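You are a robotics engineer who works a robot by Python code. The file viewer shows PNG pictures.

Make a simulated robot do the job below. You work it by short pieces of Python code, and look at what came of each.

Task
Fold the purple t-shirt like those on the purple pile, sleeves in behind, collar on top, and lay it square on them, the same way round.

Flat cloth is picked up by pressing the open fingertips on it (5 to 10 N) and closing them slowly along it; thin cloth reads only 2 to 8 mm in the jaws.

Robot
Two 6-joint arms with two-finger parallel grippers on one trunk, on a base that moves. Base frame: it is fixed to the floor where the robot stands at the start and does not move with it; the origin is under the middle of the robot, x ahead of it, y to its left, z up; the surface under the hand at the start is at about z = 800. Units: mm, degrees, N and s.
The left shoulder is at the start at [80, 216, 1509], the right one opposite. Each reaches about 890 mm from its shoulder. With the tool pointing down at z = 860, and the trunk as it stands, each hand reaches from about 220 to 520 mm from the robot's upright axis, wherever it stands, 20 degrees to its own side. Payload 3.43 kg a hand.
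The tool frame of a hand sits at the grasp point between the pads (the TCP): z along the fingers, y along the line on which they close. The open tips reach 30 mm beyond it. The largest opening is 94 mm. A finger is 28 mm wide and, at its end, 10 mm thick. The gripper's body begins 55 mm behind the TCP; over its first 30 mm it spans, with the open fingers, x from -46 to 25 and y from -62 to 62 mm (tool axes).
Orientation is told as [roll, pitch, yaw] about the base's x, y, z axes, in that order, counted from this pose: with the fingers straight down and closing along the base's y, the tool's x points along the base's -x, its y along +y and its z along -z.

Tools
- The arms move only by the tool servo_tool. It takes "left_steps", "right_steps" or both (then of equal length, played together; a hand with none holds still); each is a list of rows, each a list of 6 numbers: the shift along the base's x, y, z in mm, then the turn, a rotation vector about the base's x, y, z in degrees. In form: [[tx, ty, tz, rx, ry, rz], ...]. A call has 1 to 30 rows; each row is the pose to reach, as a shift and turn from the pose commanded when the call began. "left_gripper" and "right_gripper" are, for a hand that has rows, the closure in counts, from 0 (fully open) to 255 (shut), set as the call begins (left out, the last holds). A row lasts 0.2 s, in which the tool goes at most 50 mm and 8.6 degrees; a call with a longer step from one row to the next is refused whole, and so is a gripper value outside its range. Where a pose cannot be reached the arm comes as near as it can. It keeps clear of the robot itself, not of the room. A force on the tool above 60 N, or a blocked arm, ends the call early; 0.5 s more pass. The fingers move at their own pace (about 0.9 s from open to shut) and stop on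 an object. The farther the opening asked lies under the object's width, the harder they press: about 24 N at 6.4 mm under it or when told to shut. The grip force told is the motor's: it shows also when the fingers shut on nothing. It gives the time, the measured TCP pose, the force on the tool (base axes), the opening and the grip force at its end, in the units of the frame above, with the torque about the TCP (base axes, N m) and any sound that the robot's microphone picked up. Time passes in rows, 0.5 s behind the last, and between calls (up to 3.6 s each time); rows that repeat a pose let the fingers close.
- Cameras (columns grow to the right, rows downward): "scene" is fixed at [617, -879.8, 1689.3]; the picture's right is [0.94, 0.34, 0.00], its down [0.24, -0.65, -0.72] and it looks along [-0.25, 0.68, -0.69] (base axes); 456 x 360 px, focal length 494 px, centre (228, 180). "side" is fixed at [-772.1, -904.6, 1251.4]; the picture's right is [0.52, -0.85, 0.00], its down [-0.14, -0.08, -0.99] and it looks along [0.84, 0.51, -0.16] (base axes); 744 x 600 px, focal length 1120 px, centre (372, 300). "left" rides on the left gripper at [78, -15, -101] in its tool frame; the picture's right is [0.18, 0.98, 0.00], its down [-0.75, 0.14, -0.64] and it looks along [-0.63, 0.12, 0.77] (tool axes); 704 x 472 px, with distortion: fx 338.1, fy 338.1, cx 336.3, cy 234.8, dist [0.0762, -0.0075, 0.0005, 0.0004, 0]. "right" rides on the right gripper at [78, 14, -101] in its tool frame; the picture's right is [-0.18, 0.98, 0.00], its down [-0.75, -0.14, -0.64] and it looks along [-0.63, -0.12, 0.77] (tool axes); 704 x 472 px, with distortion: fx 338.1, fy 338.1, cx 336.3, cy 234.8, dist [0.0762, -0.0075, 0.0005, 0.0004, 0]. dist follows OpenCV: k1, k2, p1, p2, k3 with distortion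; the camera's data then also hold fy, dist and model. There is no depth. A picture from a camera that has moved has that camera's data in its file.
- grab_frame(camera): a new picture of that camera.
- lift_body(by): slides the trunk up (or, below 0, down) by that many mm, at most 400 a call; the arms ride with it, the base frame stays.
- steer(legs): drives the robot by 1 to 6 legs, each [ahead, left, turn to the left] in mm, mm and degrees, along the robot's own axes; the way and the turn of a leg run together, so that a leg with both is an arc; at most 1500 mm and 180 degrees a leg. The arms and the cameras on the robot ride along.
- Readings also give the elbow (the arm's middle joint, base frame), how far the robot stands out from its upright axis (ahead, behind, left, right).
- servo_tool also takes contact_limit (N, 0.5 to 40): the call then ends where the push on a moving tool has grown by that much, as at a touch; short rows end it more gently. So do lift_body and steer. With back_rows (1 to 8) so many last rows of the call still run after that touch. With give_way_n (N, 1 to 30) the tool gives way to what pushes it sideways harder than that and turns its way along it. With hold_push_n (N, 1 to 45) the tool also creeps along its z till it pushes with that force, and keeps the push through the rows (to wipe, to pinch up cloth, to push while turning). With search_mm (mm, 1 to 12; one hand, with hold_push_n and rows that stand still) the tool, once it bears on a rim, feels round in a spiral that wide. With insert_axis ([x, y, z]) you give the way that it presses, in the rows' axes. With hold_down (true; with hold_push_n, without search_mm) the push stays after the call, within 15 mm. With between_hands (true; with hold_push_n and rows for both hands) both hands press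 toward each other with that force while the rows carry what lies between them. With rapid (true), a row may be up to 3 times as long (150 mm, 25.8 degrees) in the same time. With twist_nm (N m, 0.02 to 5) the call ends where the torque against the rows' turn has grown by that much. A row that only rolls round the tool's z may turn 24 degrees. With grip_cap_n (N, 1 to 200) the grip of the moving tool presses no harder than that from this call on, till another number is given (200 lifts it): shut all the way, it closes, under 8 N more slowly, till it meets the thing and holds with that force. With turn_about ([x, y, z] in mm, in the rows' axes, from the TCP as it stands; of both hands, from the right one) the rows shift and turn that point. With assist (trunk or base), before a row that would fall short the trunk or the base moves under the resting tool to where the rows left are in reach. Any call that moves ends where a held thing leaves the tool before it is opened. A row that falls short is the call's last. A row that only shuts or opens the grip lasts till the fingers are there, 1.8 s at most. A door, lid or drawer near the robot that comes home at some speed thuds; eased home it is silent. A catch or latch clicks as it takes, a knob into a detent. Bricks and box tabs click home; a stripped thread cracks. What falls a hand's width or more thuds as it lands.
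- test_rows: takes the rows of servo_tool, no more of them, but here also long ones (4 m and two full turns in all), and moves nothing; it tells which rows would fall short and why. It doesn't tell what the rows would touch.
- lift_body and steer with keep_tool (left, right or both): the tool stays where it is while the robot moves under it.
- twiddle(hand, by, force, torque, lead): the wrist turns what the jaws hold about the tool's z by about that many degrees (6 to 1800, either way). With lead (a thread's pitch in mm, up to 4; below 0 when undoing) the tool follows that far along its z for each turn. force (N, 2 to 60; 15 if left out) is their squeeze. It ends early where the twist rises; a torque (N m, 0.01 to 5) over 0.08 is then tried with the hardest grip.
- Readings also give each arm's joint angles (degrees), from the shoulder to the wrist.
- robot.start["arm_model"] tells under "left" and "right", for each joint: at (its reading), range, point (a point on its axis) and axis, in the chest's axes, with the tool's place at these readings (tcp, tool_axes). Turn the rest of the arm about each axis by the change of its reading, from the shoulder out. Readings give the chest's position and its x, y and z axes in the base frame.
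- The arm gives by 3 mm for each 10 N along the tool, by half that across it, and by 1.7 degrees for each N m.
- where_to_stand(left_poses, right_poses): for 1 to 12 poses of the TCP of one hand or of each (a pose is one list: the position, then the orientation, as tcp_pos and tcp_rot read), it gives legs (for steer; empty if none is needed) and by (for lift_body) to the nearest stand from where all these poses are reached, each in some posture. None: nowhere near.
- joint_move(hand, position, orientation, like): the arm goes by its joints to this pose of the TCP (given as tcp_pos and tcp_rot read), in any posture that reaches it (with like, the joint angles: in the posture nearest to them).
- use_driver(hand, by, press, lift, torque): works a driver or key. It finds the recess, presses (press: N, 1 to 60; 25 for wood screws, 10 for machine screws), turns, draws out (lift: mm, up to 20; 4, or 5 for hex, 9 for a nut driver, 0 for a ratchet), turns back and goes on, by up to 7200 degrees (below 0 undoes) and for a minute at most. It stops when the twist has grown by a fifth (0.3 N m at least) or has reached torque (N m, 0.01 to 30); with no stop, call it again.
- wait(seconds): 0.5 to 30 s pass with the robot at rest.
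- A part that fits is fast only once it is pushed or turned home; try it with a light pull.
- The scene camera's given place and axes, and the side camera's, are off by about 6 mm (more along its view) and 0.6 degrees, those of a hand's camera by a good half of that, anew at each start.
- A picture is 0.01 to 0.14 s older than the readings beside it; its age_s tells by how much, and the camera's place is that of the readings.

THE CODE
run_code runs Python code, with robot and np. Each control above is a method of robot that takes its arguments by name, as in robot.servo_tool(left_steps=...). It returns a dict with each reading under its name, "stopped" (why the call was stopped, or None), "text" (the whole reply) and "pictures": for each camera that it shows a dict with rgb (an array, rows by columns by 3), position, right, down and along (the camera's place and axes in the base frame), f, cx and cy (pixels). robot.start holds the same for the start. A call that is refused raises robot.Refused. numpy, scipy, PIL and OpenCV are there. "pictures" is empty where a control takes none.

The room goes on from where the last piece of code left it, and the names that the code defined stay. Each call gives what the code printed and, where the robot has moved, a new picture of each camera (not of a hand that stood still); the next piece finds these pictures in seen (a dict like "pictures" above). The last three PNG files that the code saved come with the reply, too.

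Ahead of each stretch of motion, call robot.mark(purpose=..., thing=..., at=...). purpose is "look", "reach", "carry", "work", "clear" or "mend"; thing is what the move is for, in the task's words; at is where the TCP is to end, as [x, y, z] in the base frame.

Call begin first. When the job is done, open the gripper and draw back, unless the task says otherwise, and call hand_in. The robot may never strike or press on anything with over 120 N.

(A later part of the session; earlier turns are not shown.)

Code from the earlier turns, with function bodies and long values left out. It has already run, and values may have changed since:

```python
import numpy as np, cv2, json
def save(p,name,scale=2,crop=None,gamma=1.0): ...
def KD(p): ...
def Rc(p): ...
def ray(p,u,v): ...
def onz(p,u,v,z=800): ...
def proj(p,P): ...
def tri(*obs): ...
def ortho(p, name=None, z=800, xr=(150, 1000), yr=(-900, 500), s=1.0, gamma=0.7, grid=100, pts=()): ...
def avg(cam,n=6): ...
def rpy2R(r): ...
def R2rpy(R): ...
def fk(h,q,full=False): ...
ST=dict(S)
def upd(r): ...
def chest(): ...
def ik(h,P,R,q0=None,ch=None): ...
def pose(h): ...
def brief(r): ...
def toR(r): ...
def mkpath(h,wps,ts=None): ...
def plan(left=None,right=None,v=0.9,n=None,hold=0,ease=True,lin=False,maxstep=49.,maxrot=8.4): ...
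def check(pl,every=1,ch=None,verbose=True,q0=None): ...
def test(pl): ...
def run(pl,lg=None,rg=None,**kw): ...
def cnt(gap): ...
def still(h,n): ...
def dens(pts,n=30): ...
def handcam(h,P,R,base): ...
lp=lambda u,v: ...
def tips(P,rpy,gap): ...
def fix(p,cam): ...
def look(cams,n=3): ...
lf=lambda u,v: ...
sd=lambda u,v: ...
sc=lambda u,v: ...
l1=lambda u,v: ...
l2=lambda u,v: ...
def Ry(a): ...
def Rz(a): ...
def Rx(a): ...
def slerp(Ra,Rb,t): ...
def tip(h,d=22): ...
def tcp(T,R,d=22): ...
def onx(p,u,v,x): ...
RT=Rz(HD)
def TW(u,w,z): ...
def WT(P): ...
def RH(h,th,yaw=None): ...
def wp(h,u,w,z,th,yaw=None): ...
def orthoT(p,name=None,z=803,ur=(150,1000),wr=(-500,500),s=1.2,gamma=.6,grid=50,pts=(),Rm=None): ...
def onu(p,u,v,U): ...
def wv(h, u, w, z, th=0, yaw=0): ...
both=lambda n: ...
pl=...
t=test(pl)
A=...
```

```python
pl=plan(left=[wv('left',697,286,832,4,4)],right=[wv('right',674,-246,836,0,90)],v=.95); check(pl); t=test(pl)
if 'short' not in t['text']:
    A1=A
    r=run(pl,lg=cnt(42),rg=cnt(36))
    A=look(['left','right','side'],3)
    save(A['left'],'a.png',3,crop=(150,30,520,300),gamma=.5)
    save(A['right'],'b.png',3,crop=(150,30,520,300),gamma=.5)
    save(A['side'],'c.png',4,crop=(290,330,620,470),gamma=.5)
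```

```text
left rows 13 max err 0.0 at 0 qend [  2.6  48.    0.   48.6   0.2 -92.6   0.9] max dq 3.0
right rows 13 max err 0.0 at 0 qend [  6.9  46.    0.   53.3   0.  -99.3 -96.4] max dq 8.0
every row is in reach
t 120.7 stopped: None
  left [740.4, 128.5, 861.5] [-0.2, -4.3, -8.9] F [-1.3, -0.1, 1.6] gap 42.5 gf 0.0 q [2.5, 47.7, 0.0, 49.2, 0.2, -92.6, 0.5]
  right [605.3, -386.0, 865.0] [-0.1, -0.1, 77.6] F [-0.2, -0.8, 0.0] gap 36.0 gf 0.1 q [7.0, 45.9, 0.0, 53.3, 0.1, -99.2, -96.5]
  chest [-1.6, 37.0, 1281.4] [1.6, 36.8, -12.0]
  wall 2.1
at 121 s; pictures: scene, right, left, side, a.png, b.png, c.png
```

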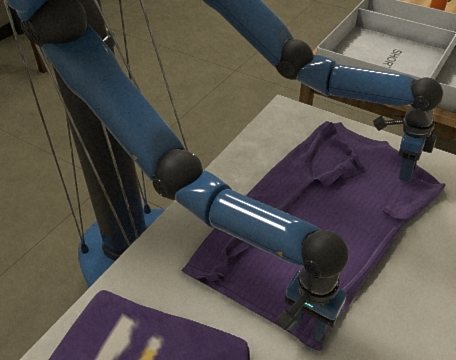

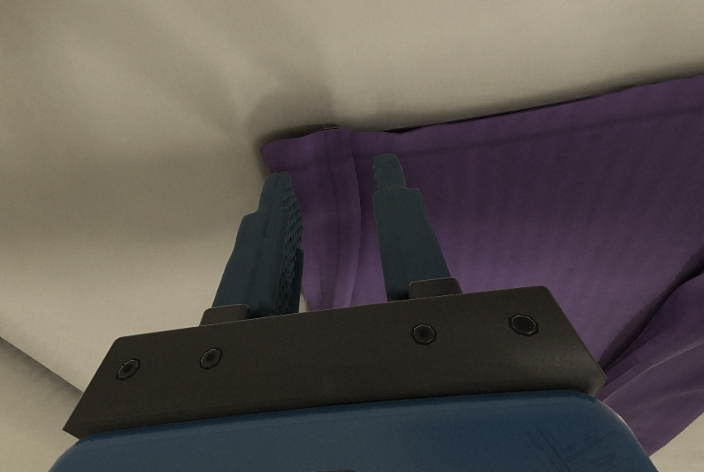

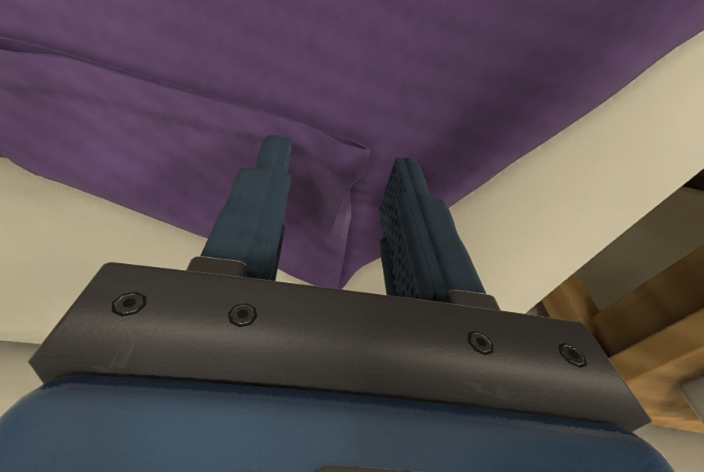

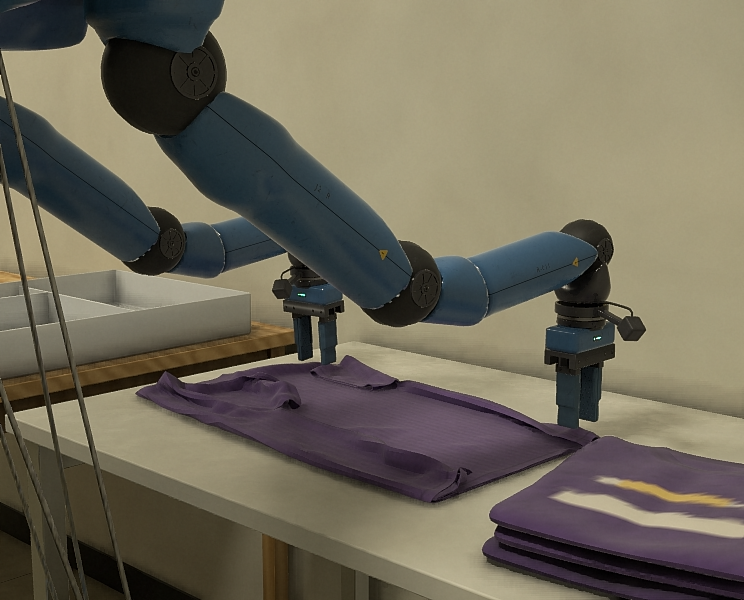

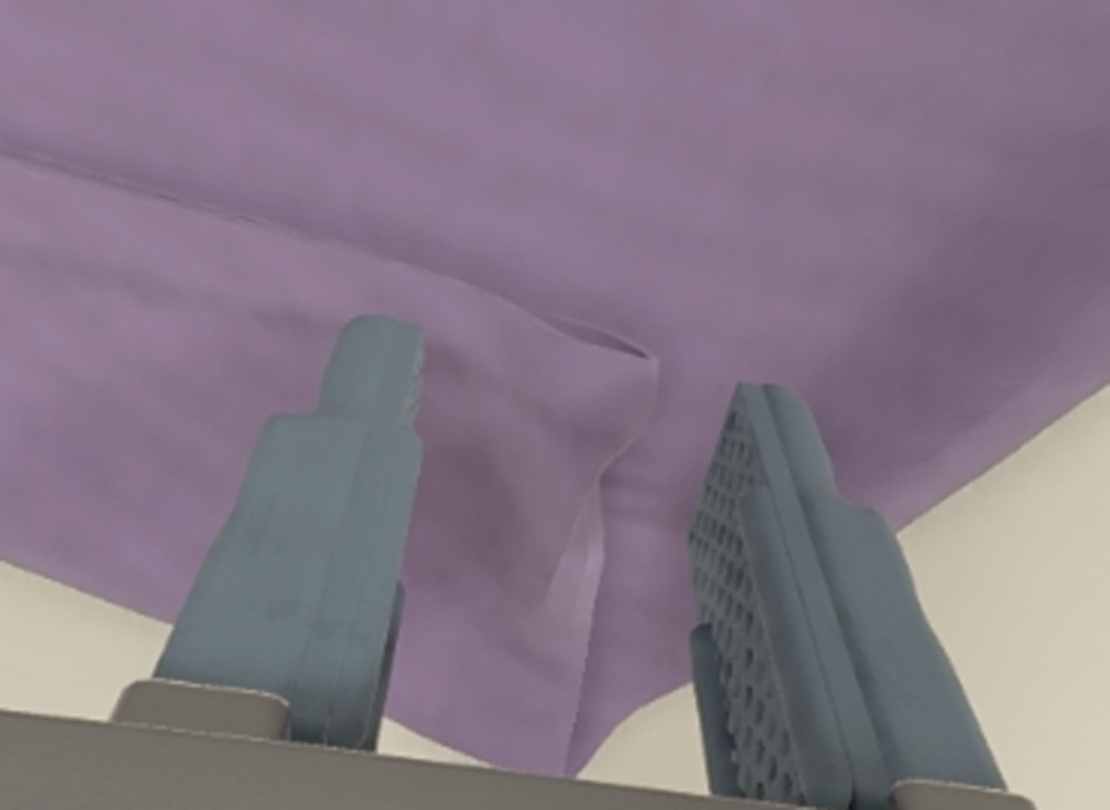

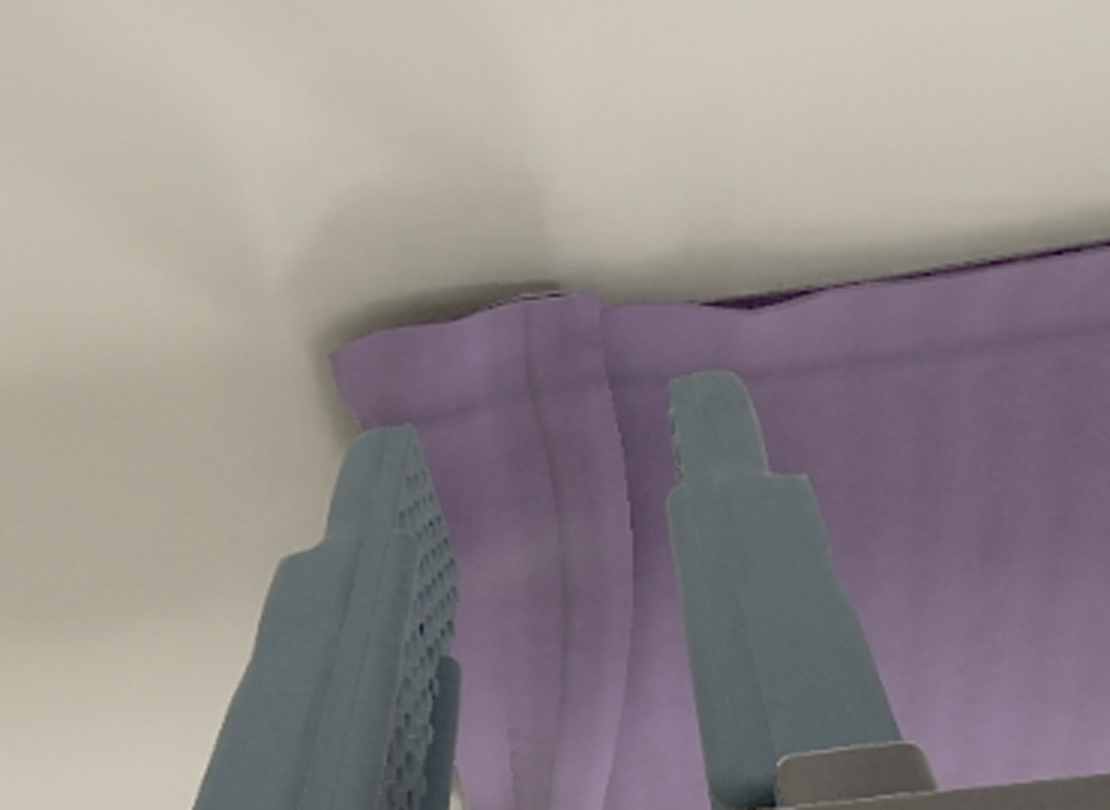

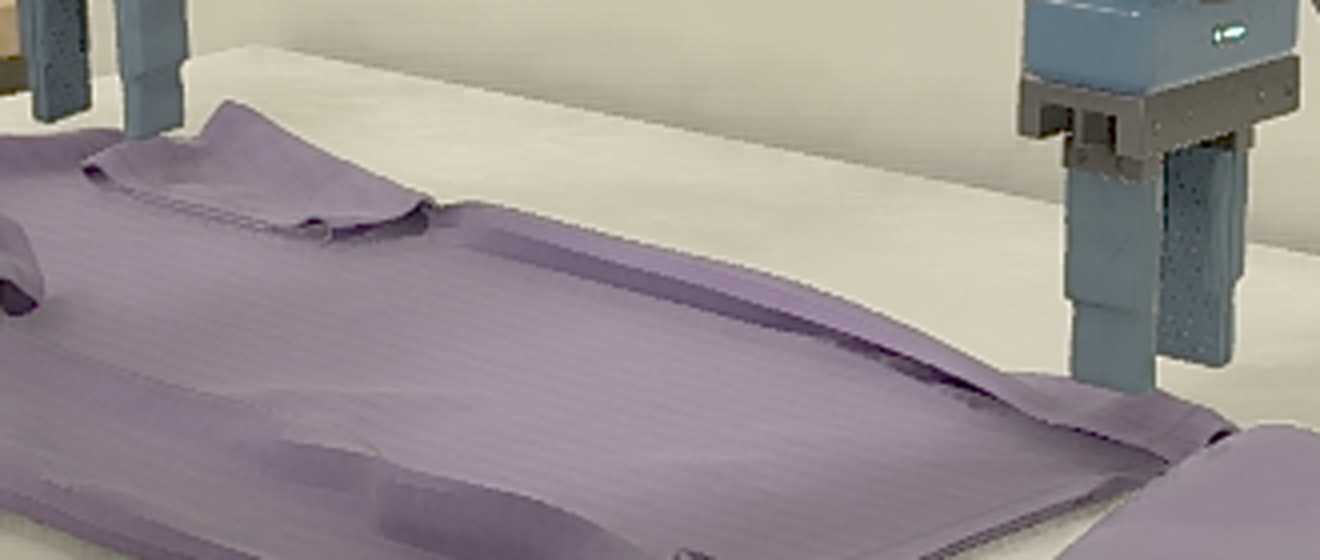

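```python
l2=lambda u,v:(A['left'],150+u/3,30+v/3); r2=lambda u,v:(A['right'],150+u/3,30+v/3)
def T3(*o):
    X,e=tri(*o); return WT(X),e
print('cuff corner',T3((A1['left'],335,118.5),l2(657,358)))
print('kink',T3((A1['left'],324,149),l2(601,475)))
print('lip corner',T3((A1['right'],301,89),r2(598,294)))
print('lip/base hem',T3((A1['right'],308,88.5),r2(602,308)))
print('seam at band',T3((A1['right'],323,108),r2(531,390)))
for z in(804,808,812):
    print(z,[WT(onz(*r2(*uv),z))[:2] for uv in[(598,294),(620,430),(632,560),(330,355),(531,390)]],[WT(onz(*l2(*uv),z))[:2] for uv in[(657,358),(601,475),(604,570)]])
for h in('left','right'):
    P,R=pose(h); g=ST[h+'_finger_gap']
    for s_ in(1,-1):
        c=P+R@np.array([14,s_*g/2,30]); print(h,WT(c),(proj(A[h],c)-[150,30])*3)
save(A1['right'],'a.png',6,crop=(280,50,480,170),gamma=.5)
```

```text
cuff corner (array([692.1, 300.7, 805.7]), [0.2, 0.2])
kink (array([712.4, 296.8, 812.5]), [0.2, 0.2])
lip corner (array([ 664.8, -261.1,  817.6]), [0.3, 0.3])
lip/base hem (array([ 665.2, -257.7,  816.3]), [0.5, 0.5])
seam at band (array([ 676.8, -250.3,  822.2]), [0.9, 0.9])
804 [array([ 665.6, -255.1]), array([ 665.6, -229.6]), array([ 667.4, -200.2]), array([ 712.2, -252.8]), array([ 679.8, -240.3])] [array([693.2, 301.1]), array([718.6, 298.6]), array([740.8, 305.6])]
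808 [array([ 665.4, -256.8]), array([ 665.5, -231.9]), array([ 667.2, -203.2]), array([ 710.9, -254.5]), array([ 679.3, -242.4])] [array([691.1, 300.2]), array([715.8, 297.8]), array([737.4, 304.6])]
812 [array([ 665.3, -258.5]), array([ 665.3, -234.2]), array([ 667.1, -206.2]), array([ 709.6, -256.3]), array([ 678.8, -244.4])] [array([688.9, 299.3]), array([712.9, 296.9]), array([734.1, 303.5])]
left [682.  306.1 830.5] [[724.7 393.7]]
left [684.7 263.7 830.6] [[424.7 341.6]]
right [ 656.6 -259.8  834.9] [[664.5 341.8]]
right [ 692.6 -259.8  835. ] [[410.3 386.3]]
at 121 s; pictures: a.png
```

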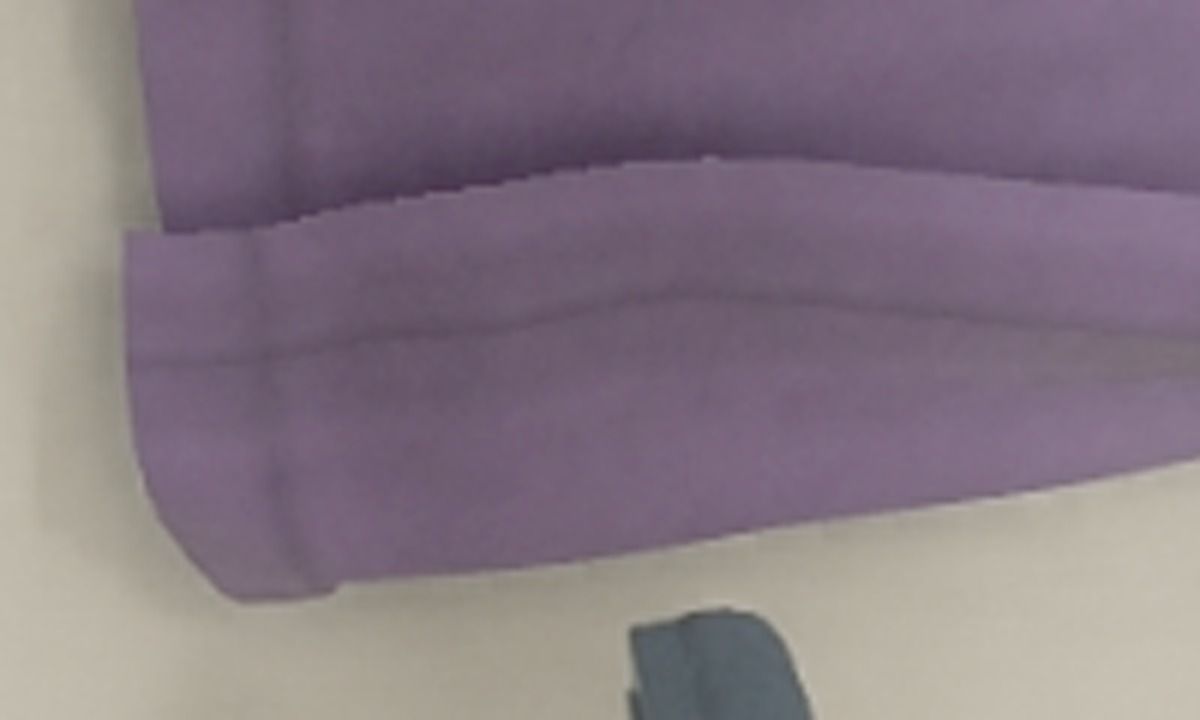

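```python
pl=plan(left=[wv('left',703,286,806.5,3,4)],right=[wv('right',676,-244,807,0,90)],n=4); check(pl)
r=run(pl)
for h in('left','right'): print(WT(tip(h,30)))
dl=TW(-1,13,0); dr=TW(-12,0,0)
fl=[.25,.6,.9,1,1]
r=run({'left_steps':[[*map(float,dl*f),0,0,0] for f in fl],'right_steps':[[*map(float,dr*f),0,0,0] for f in fl]},lg=255,rg=255)
A=look(['left','right','side'],2)
save(A['left'],'a.png',3,crop=(150,30,520,300),gamma=.5)
save(A['right'],'b.png',3,crop=(150,30,520,300),gamma=.5)
```

```text
left rows 4 max err 0.0 at 0 qend [  2.5  51.5   0.   37.2   0.2 -85.7   0.9] max dq 4.0
right rows 4 max err 0.0 at 0 qend [  6.7  46.4   0.   47.4   0.  -93.7 -96.2] max dq 2.0
t 121.9 stopped: None
  left [745.8, 127.7, 836.2] [-0.3, -3.0, -8.4] F [-0.2, -0.6, 1.9] gap 42.5 gf 0.1 q [2.6, 51.1, 0.0, 38.1, 0.2, -86.1, 0.9]
  right [607.3, -384.6, 837.6] [0.0, -0.1, 77.6] F [-0.8, 0.0, 0.6] gap 36.0 gf 0.0 q [6.8, 46.4, 0.0, 47.6, 0.1, -93.9, -96.3]
  chest [-1.5, 37.0, 1281.4] [1.7, 36.8, -12.0]
  wall 9.0
[702.1 286.  806.2]
[ 676.1 -244.   807.6]
t 123.3 stopped: None
  left [747.9, 140.3, 836.2] [-0.1, -2.5, -8.4] F [-0.7, -2.3, -0.9] gap 2.5 gf 23.8 q [3.7, 52.0, 0.0, 36.3, 0.2, -85.9, -0.2]
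  right [595.5, -382.3, 838.1] [0.0, 0.0, 77.6] F [-1.0, -0.5, -0.1] gap 4.5 gf 3.7 q [6.9, 43.3, 0.0, 53.3, 0.0, -96.7, -96.4]
  chest [-1.7, 37.1, 1281.4] [1.6, 36.8, -12.0]
  wall 25.0
at 123 s; pictures: scene, right, left, side, a.png, b.png
```

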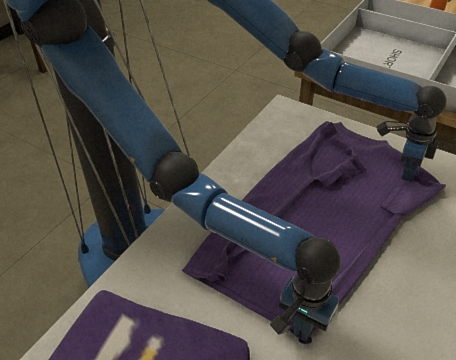

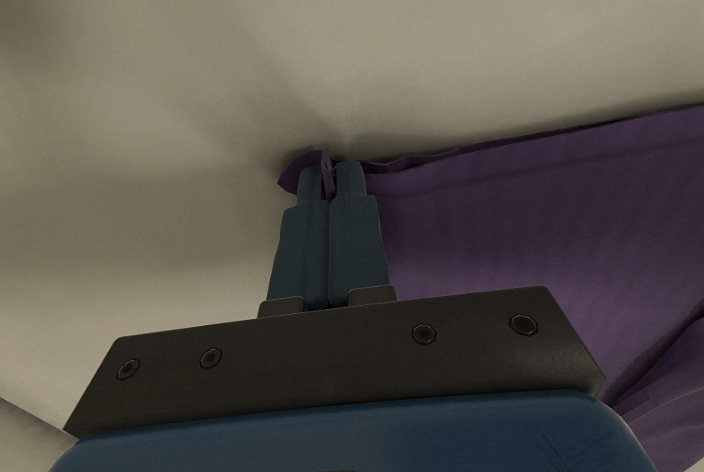

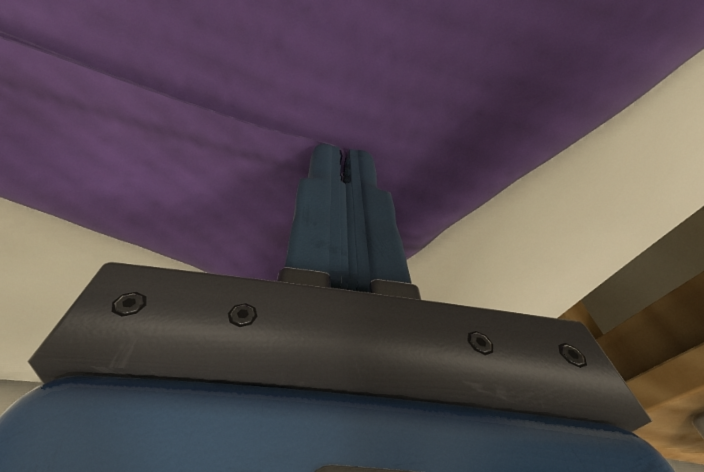

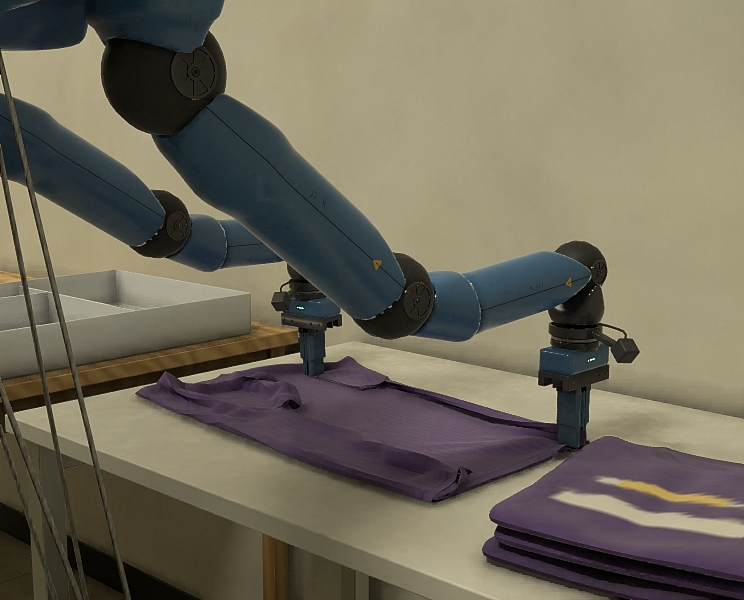

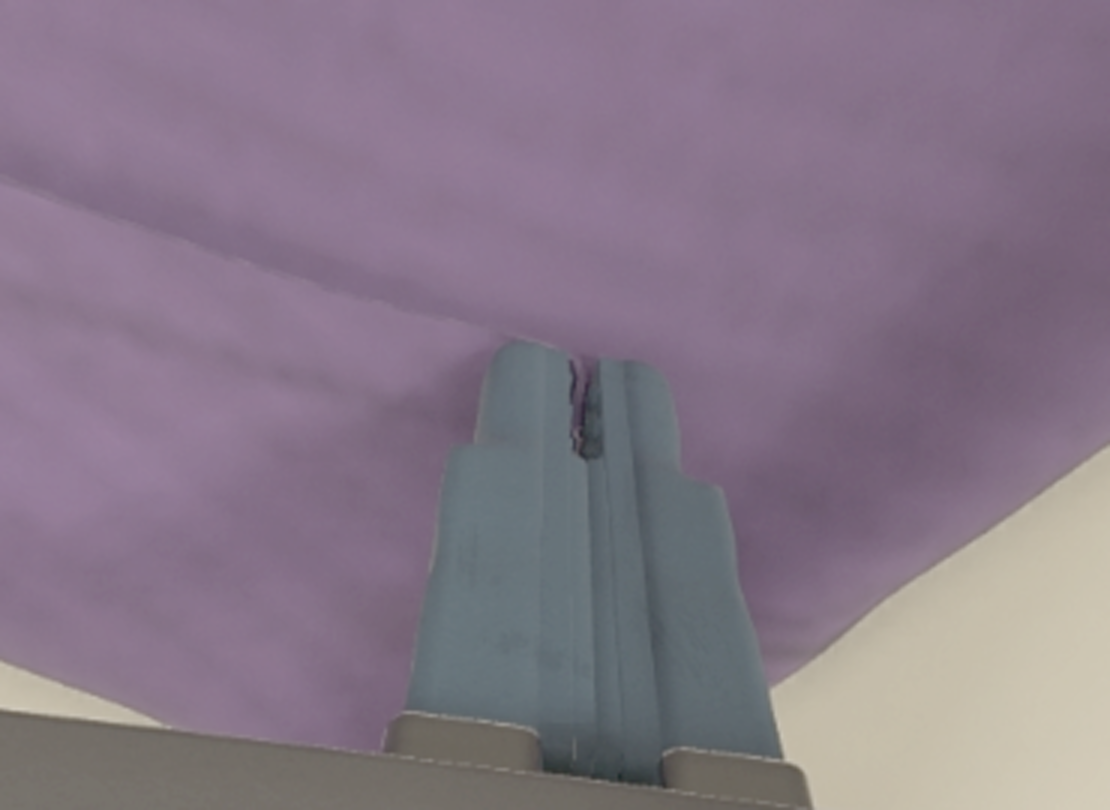

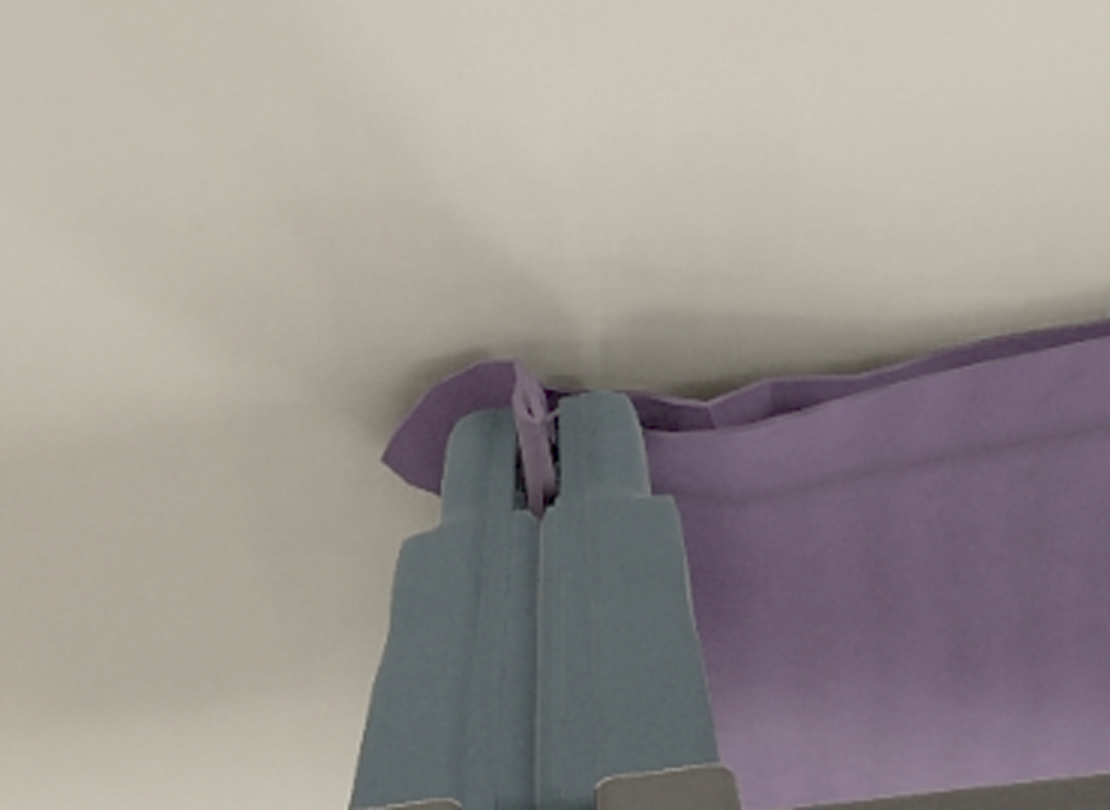

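```python
pl=plan(left=[wv('left',690,296,860,5,6),wv('left',620,288,905,10,12)],right=[wv('right',660,-243,838,2,90),wv('right',625,-240,862,8,90)],v=.55); check(pl)
robot.mark(purpose='work',thing='purple t-shirt far side',at=[round(x) for x in TW(545,-236,860)])
r=run(pl)
A=look(['scene','side'],2)
orthoT(A['scene'],'c.png',z=810,grid=100)
save(A['side'],'b.png',4,crop=(250,300,620,480),gamma=.5)
```

```text
left rows 7 max err 0.0 at 0 qend [   3.4   32.4    0.    90.4    0.7 -112.8    8.3] max dq 10.0
right rows 7 max err 0.0 at 0 qend [   7.3   31.5    0.    83.9    1.  -107.5  -96.3] max dq 6.0
t 125.3 stopped: None
  left [662.9, 148.4, 934.7] [-2.2, -10.1, -0.3] F [0.9, -0.6, 0.0] gap 2.5 gf 24.1 q [3.5, 32.3, 0.0, 90.7, 0.8, -112.7, 8.4]
  right [554.4, -368.6, 890.9] [-7.7, 0.0, 77.5] F [-0.1, 0.5, 0.0] gap 4.5 gf 3.7 q [7.3, 31.6, 0.0, 83.6, 1.0, -107.6, -96.3]
  chest [-1.5, 37.0, 1281.4] [1.6, 36.8, -12.0]
  wall 26.8
at 126 s; pictures: scene, right, left, side, c.png, b.png
```

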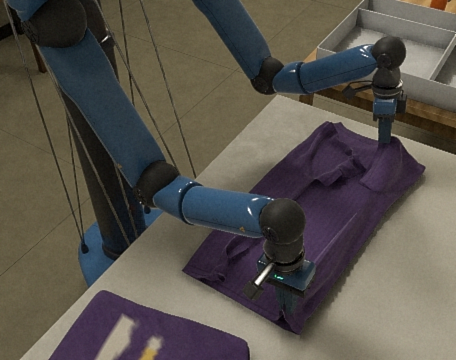

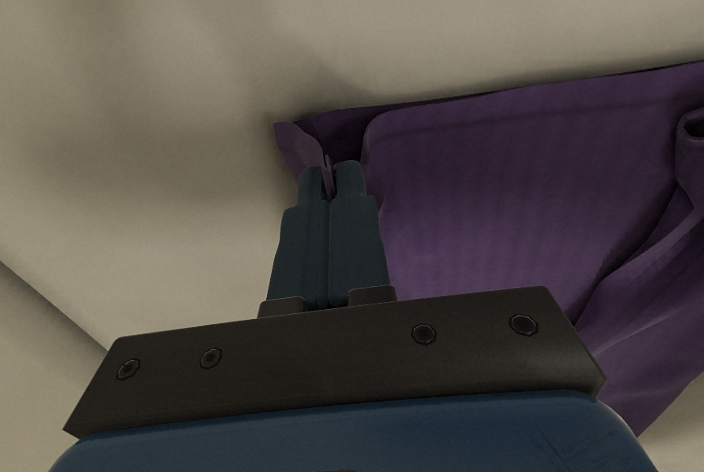

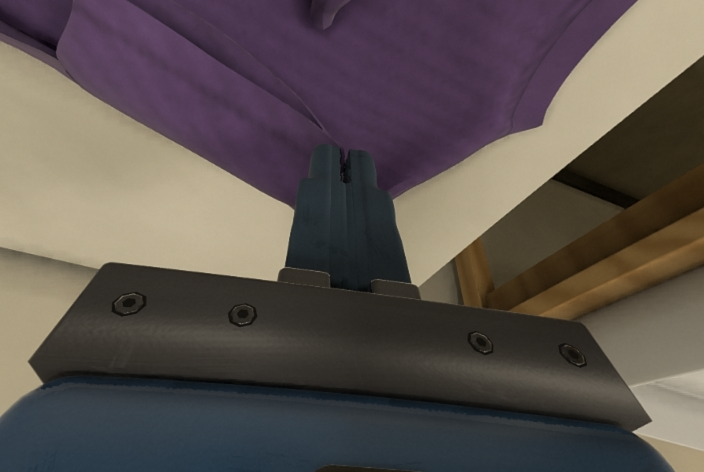

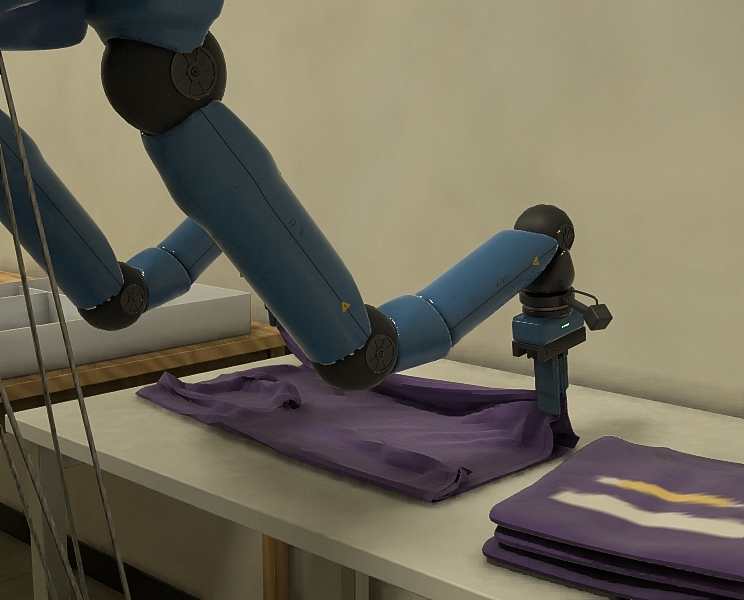

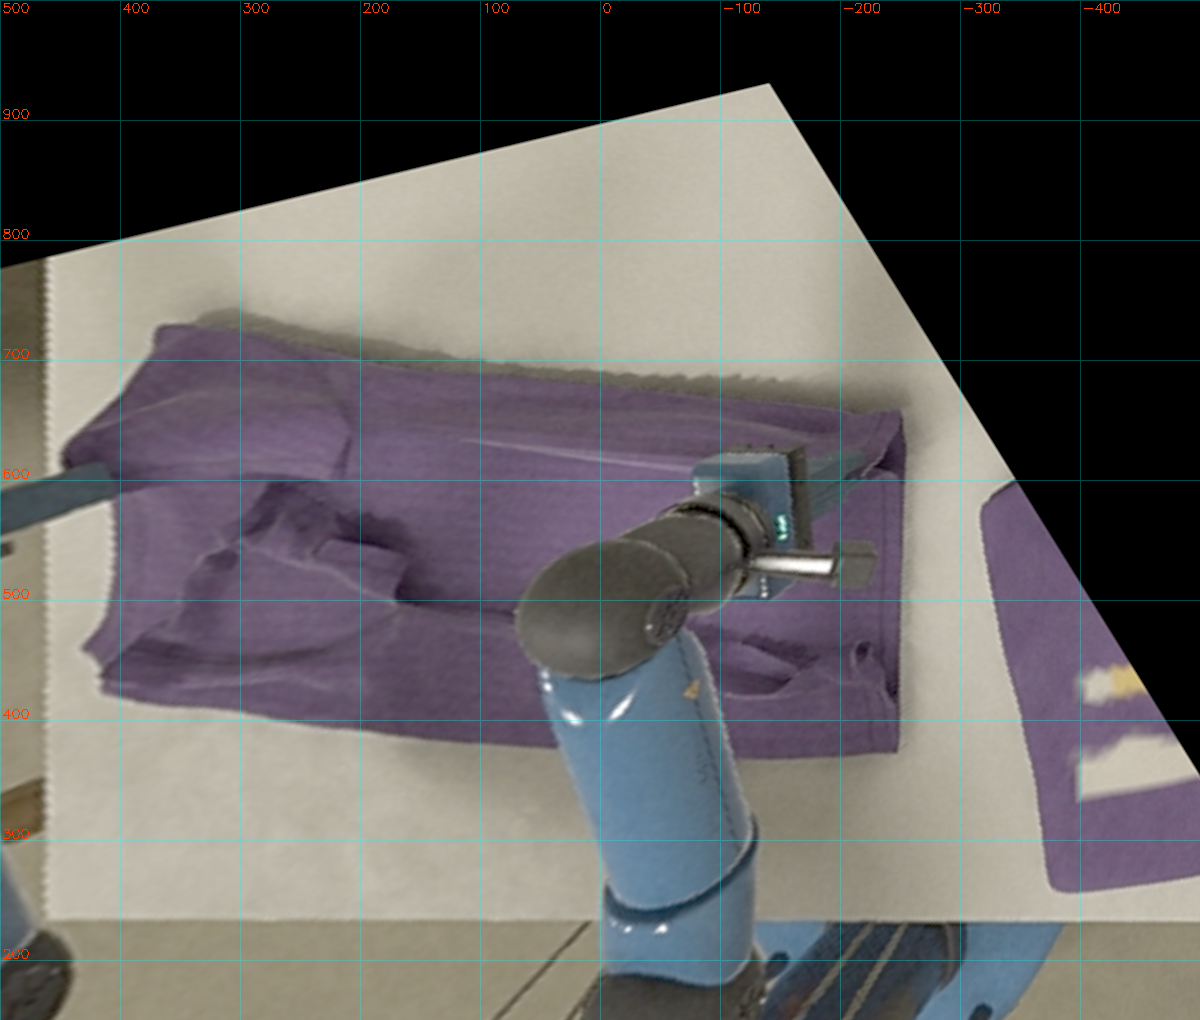

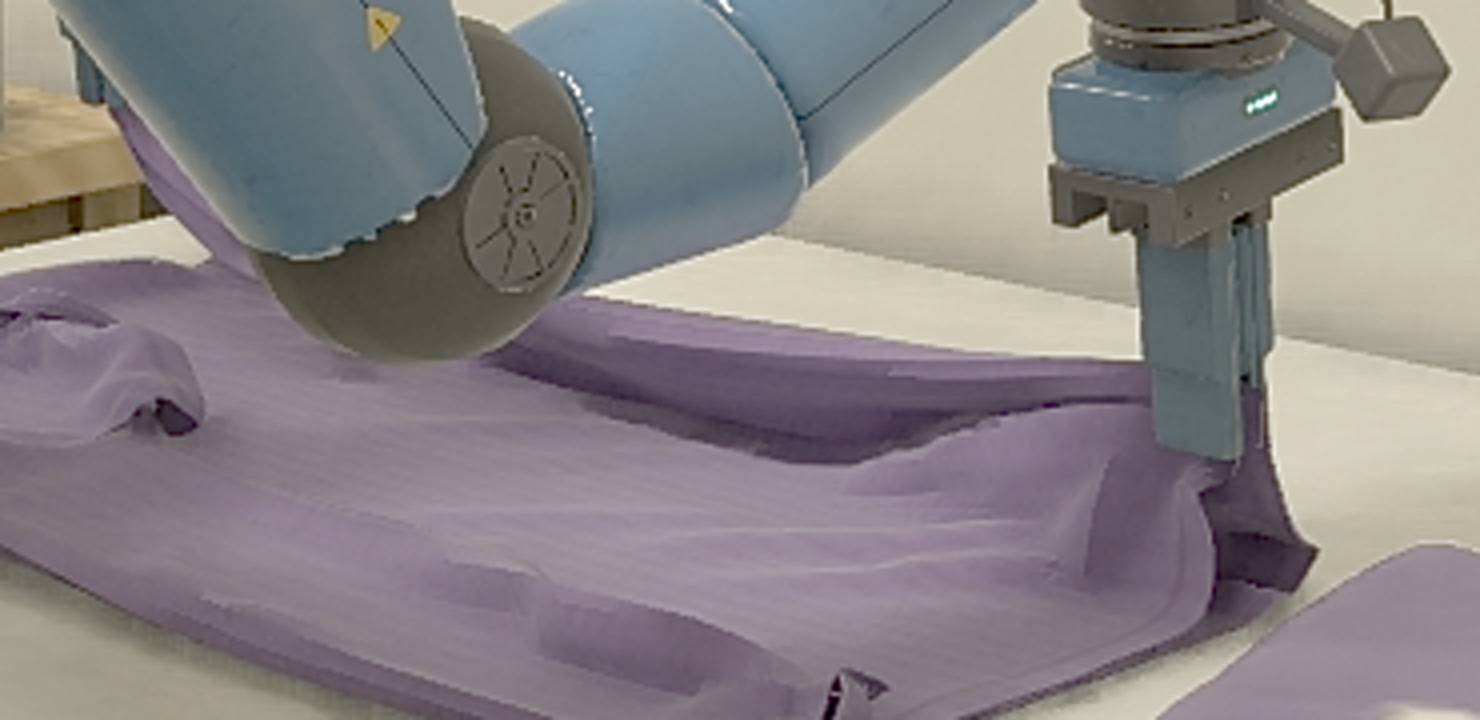

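```python
pl=plan(left=[wv('left',540,282,895,18,18),wv('left',478,278,848,22,24)],right=[wv('right',602,-238,850,14,90),wv('right',582,-236,826,18,90)],v=.5); check(pl); t=test(pl)
if 'short' not in t['text']:
    r=run(pl)
    A=look(['scene','side'],2)
    orthoT(A['scene'],'c.png',z=812,grid=100)
    print(ST['left_elbow'],ST['right_elbow'])
```

```text
left rows 8 max err 0.0 at 0 qend [   4.     0.3    0.   123.7    1.7 -102.    20.1] max dq 7.0
right rows 8 max err 0.0 at 0 qend [  8.   16.5   0.   99.3   2.3 -97.9 -96.8] max dq 3.0
every row is in reach
t 127.9 stopped: None
  left [515.4, 170.3, 876.0] [-9.3, -19.9, 13.0] F [1.7, -0.8, 1.0] gap 2.5 gf 24.5 q [4.0, 0.3, 0.0, 123.7, 1.8, -102.2, 20.0]
  right [507.8, -353.8, 855.1] [-18.3, 0.1, 77.5] F [-2.0, -0.9, 0.1] gap 4.5 gf 4.1 q [7.9, 16.3, 0.0, 99.6, 2.2, -97.8, -96.7]
  chest [-1.7, 37.1, 1281.4] [1.7, 36.8, -12.0]
  wall 29.5
[160.0, 226.0, 919.0] [161.0, -237.0, 944.0]
at 128 s; pictures: scene, right, left, side, c.png
```

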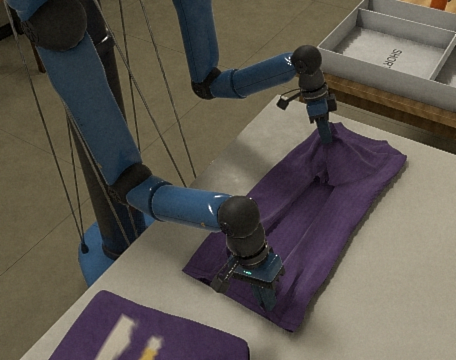

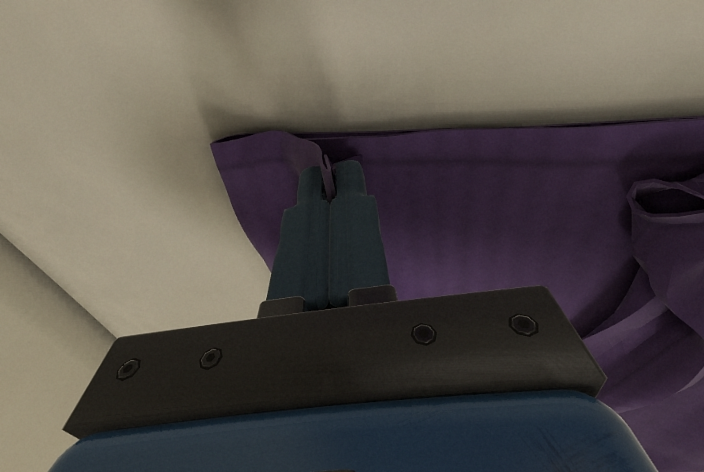

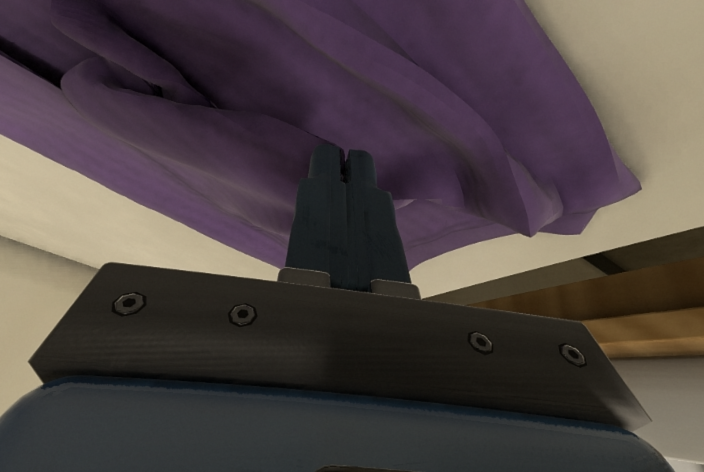

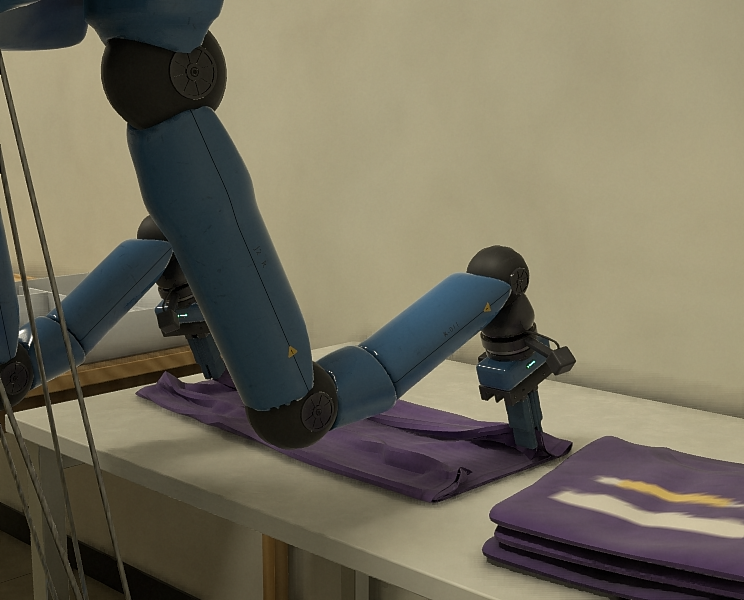

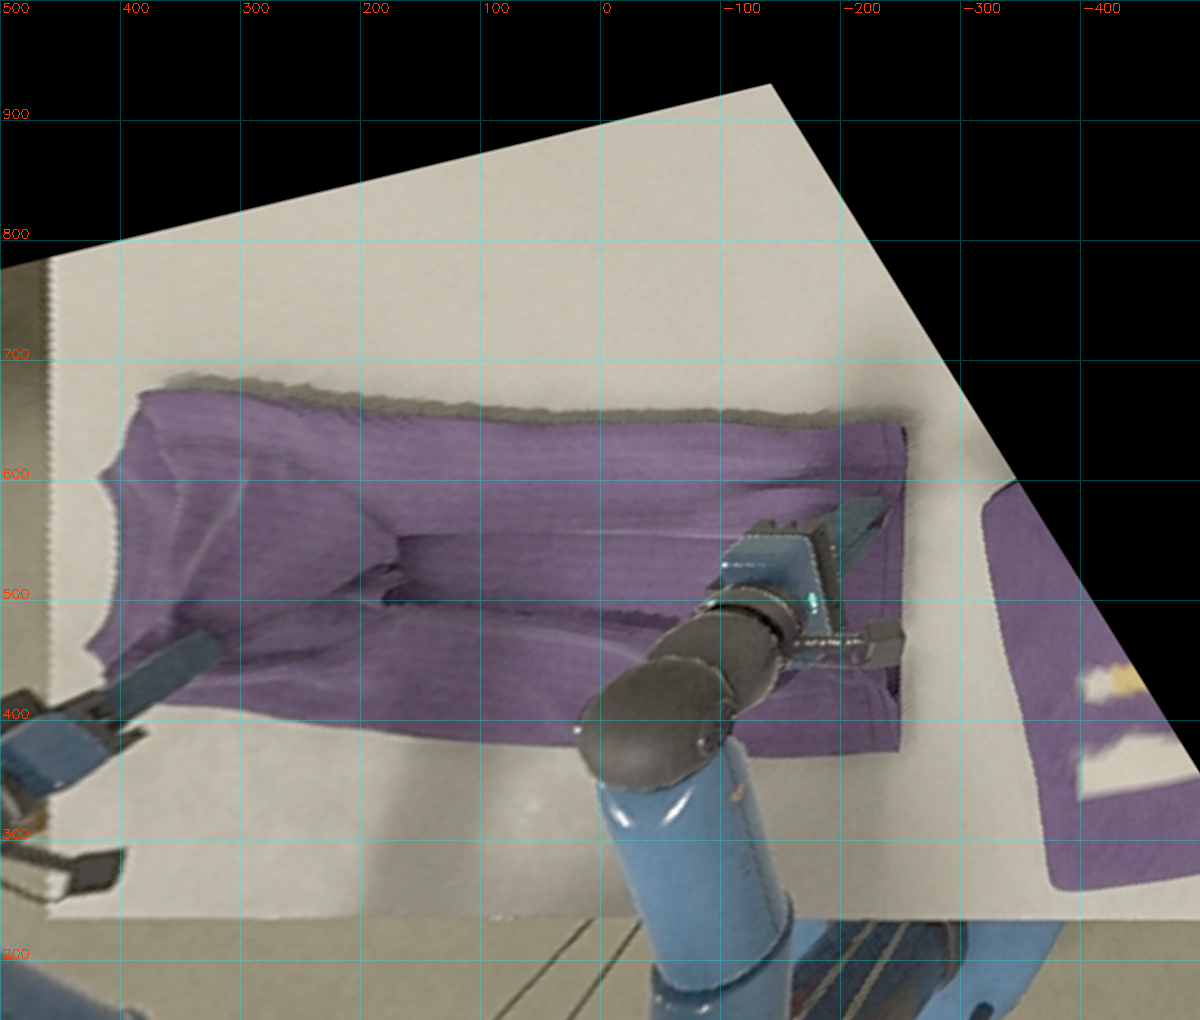

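```python
scn=A['scene']; sid=A['side']
# picture at 50 s: chest at (-373.7,120.1); mast foot near px (52,203)
for z in(150,200,250,300): print(z,WT(onz(scn,53,203,z)).round(),[ (WT(onz(scn,*uv,z))-[-390.8,36.4,0]).round()[:2].tolist() for uv in[(8,225),(25,268),(60,281),(90,270),(120,240),(150,212),(150,192),(110,175)]])
print('wheels',[(WT(onz(scn,*uv,40))-[-390.8,36.4,0]).round()[:2].tolist() for uv in[(58,307),(160,206)]])
for uv in[(28,445),(42,450),(62,455)]: print('leg',[WT(onz(sid,*uv,z)).round() for z in (770,)])
print('wood corner',T3((scn,296,68),(sid,0,405)), [WT(onz(scn,296,68,z)).round() for z in(700,750,800)],[WT(onz(scn,318,48,z)).round() for z in(850,900)])
print('bin',T3((scn,318,48),(sid,0,330)))
print('leg ray',[ (WT(sid['position'])+WT(ray(sid,50,520))*d).round() for d in (1400,1500,1600,1700,1800)])
save(sid,'a.png',3,crop=(0,250,400,600),gamma=.6)
```

```text
150 [-617.  108.  150.] [[-291.0, -115.0], [-63.0, -228.0], [93.0, -200.0], [154.0, -104.0], [154.0, 68.0], [161.0, 251.0], [87.0, 345.0], [-136.0, 335.0]]
200 [-571.   81.  200.] [[-243.0, -137.0], [-23.0, -245.0], [129.0, -218.0], [187.0, -125.0], [187.0, 41.0], [195.0, 218.0], [123.0, 309.0], [-93.0, 299.0]]
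250 [-526.   54.  250.] [[-196.0, -158.0], [18.0, -263.0], [164.0, -237.0], [220.0, -147.0], [221.0, 14.0], [228.0, 185.0], [158.0, 273.0], [-51.0, 263.0]]
300 [-480.   26.  300.] [[-148.0, -179.0], [58.0, -281.0], [199.0, -255.0], [254.0, -169.0], [254.0, -13.0], [261.0, 152.0], [194.0, 237.0], [-8.0, 228.0]]
wheels [[96.0, -248.0], [104.0, 378.0]]
leg [array([228., 386., 770.])]
leg [array([230., 350., 770.])]
leg [array([238., 310., 770.])]
wood corner (array([255.8, 552.5, 822.7]), [35.2, 35.2]) [array([145., 802., 700.]), array([177., 725., 750.]), array([210., 648., 800.])] [array([249., 727., 850.]), array([282., 641., 900.])]
bin (array([299.3, 601. , 909. ]), [13.1, 13.1])
leg ray [array([100., 106., 766.]), array([146., 188., 732.]), array([192., 270., 698.]), array([239., 352., 664.]), array([285., 434., 629.])]
at 128 s; pictures: a.png
```

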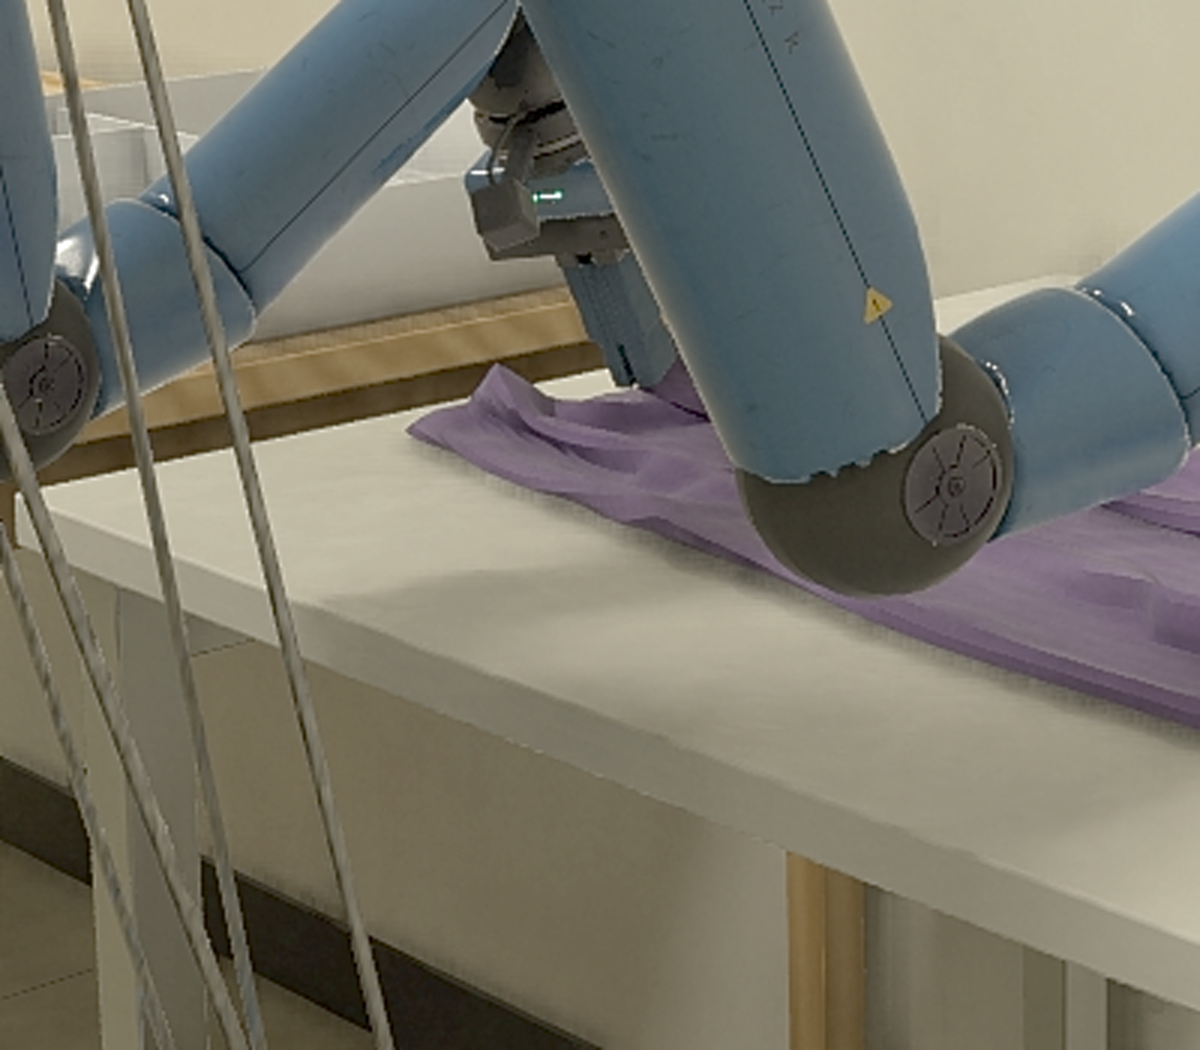

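```python
def seg_d(a,b,c,d):
    t=np.linspace(0,1,25)[:,None]; P=a+(b-a)*t; Q=c+(d-c)*t
    return np.linalg.norm(P[:,None]-Q[None],axis=2).min()
def links(h,P,R,ch,q0=None):
    q,e=ik(h,P,R,q0,ch); p,r,pts=fk(h,q,True); c,Rch=ch; W=lambda x:Rch@x+c
    sh,el,wr=W(pts[1]),W(pts[3]),W(pts[5]); cam=P+R@np.array([85,0,-105])
    return q,e,[('up',sh,el,62),('fore',el,wr,48),('wrist',wr,P-85*R[:,2],50),('cam',P-130*R[:,2],cam,25),('fing',P-70*R[:,2],P+20*R[:,2],35)]
def clearance(L,Rr,ch,verbose=True):
    ql,el,a=links('left',*L,ch,[0,20,0,80,0,-90,0]); qr,er,b=links('right',*Rr,ch,[0,20,0,80,0,-90,0])
    m=min((seg_d(x[1],x[2],y[1],y[2])-x[3]-y[3],x[0],y[0]) for x in a for y in b)
    if verbose: print('clear',round(m[0]),m[1:], 'L',el,ql,'R',er,qr,'elbow z',round(a[0][2][2]),round(b[0][2][2]))
    return m[0],el,er
for bw,hd in[(440,0),(440,-10),(400,-15),(470,-20)]:
  for tl,tr in[(12,15),(12,25),(20,25)]:
    print(bw,hd,tl,tr,end=' '); clearance(wv('left',664,378,803,tl,0),wv('right',438,400,803,tr,0),(TW(-25,bw,1281),RT@Rz(hd)))
```

```text
440 0 12 15 clear -2 ('fore', 'wrist') L 0.0 [-26.4  52.8   0.   33.3  -5.5 -75.4  27.2] R 0.0 [ -28.6    4.6    0.   111.6   -7.3 -102.9   26.1] elbow z 1092 923
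440 0 12 25 clear 23 ('fore', 'wrist') L 0.0 [-26.4  52.8   0.   33.3  -5.5 -75.4  27.2] R 0.0 [-31.7  -1.2   0.  115.7 -12.8 -92.8  28.6] elbow z 1092 918
440 0 20 25 clear 0 ('fore', 'wrist') L 0.0 [-27.7  44.    0.   48.7  -9.5 -75.   28.7] R 0.0 [-31.7  -1.2   0.  115.7 -12.8 -92.8  28.6] elbow z 1046 918
440 -10 12 15 clear -12 ('fore', 'wrist') L 0.0 [-16.4  41.    0.   55.9  -5.3 -86.1  26.3] R 0.0 [ -37.3   10.4    0.   104.2   -6.9 -101.1   25.1] elbow z 1032 931
440 -10 12 25 clear 7 ('fore', 'wrist') L 0.0 [-16.4  41.    0.   55.9  -5.3 -86.1  26.3] R 0.0 [-40.    4.7   0.  108.9 -12.2 -91.5  27.3] elbow z 1032 923
440 -10 20 25 clear -6 ('fore', 'wrist') L 0.0 [-17.9  35.    0.   65.   -9.3 -82.2  27.7] R 0.0 [-40.    4.7   0.  108.9 -12.2 -91.5  27.3] elbow z 1006 923
400 -15 12 15 clear -30 ('fore', 'wrist') L 0.0 [ -7.5  33.5   0.   69.2  -4.6 -91.5  21.9] R 0.0 [-46.   16.2   0.   96.2  -7.8 -99.3  28.9] elbow z 999 944
400 -15 12 25 clear -16 ('fore', 'wrist') L 0.0 [ -7.5  33.5   0.   69.2  -4.6 -91.5  21.9] R 0.0 [-48.8  10.7   0.  101.2 -13.6 -90.7  31.1] elbow z 999 932
400 -15 20 25 clear -25 ('fore', 'wrist') L 0.0 [ -8.8  28.1   0.   76.6  -8.  -86.3  23. ] R 0.0 [-48.8  10.7   0.  101.2 -13.6 -90.7  31.1] elbow z 979 932
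470 -20 12 15 clear -6 ('fore', 'wrist') L 0.0 [ -8.5  35.5   0.   65.6  -5.7 -90.6  28. ] R 0.0 [-41.7  14.3   0.   98.9  -5.6 -99.1  20.2] elbow z 1008 939
470 -20 12 25 clear 12 ('fore', 'wrist') L 0.0 [ -8.5  35.5   0.   65.6  -5.7 -90.6  28. ] R 0.0 [-43.8   8.3   0.  104.4  -9.8 -89.5  21.9] elbow z 1008 928
470 -20 20 25 clear -1 ('fore', 'wrist') L 0.0 [-10.2  30.2   0.   73.1  -9.9 -85.9  29.4] R 0.0 [-43.8   8.3   0.  104.4  -9.8 -89.5  21.9] elbow z 987 928
at 128 s; pictures: none, as the robot has not moved
```

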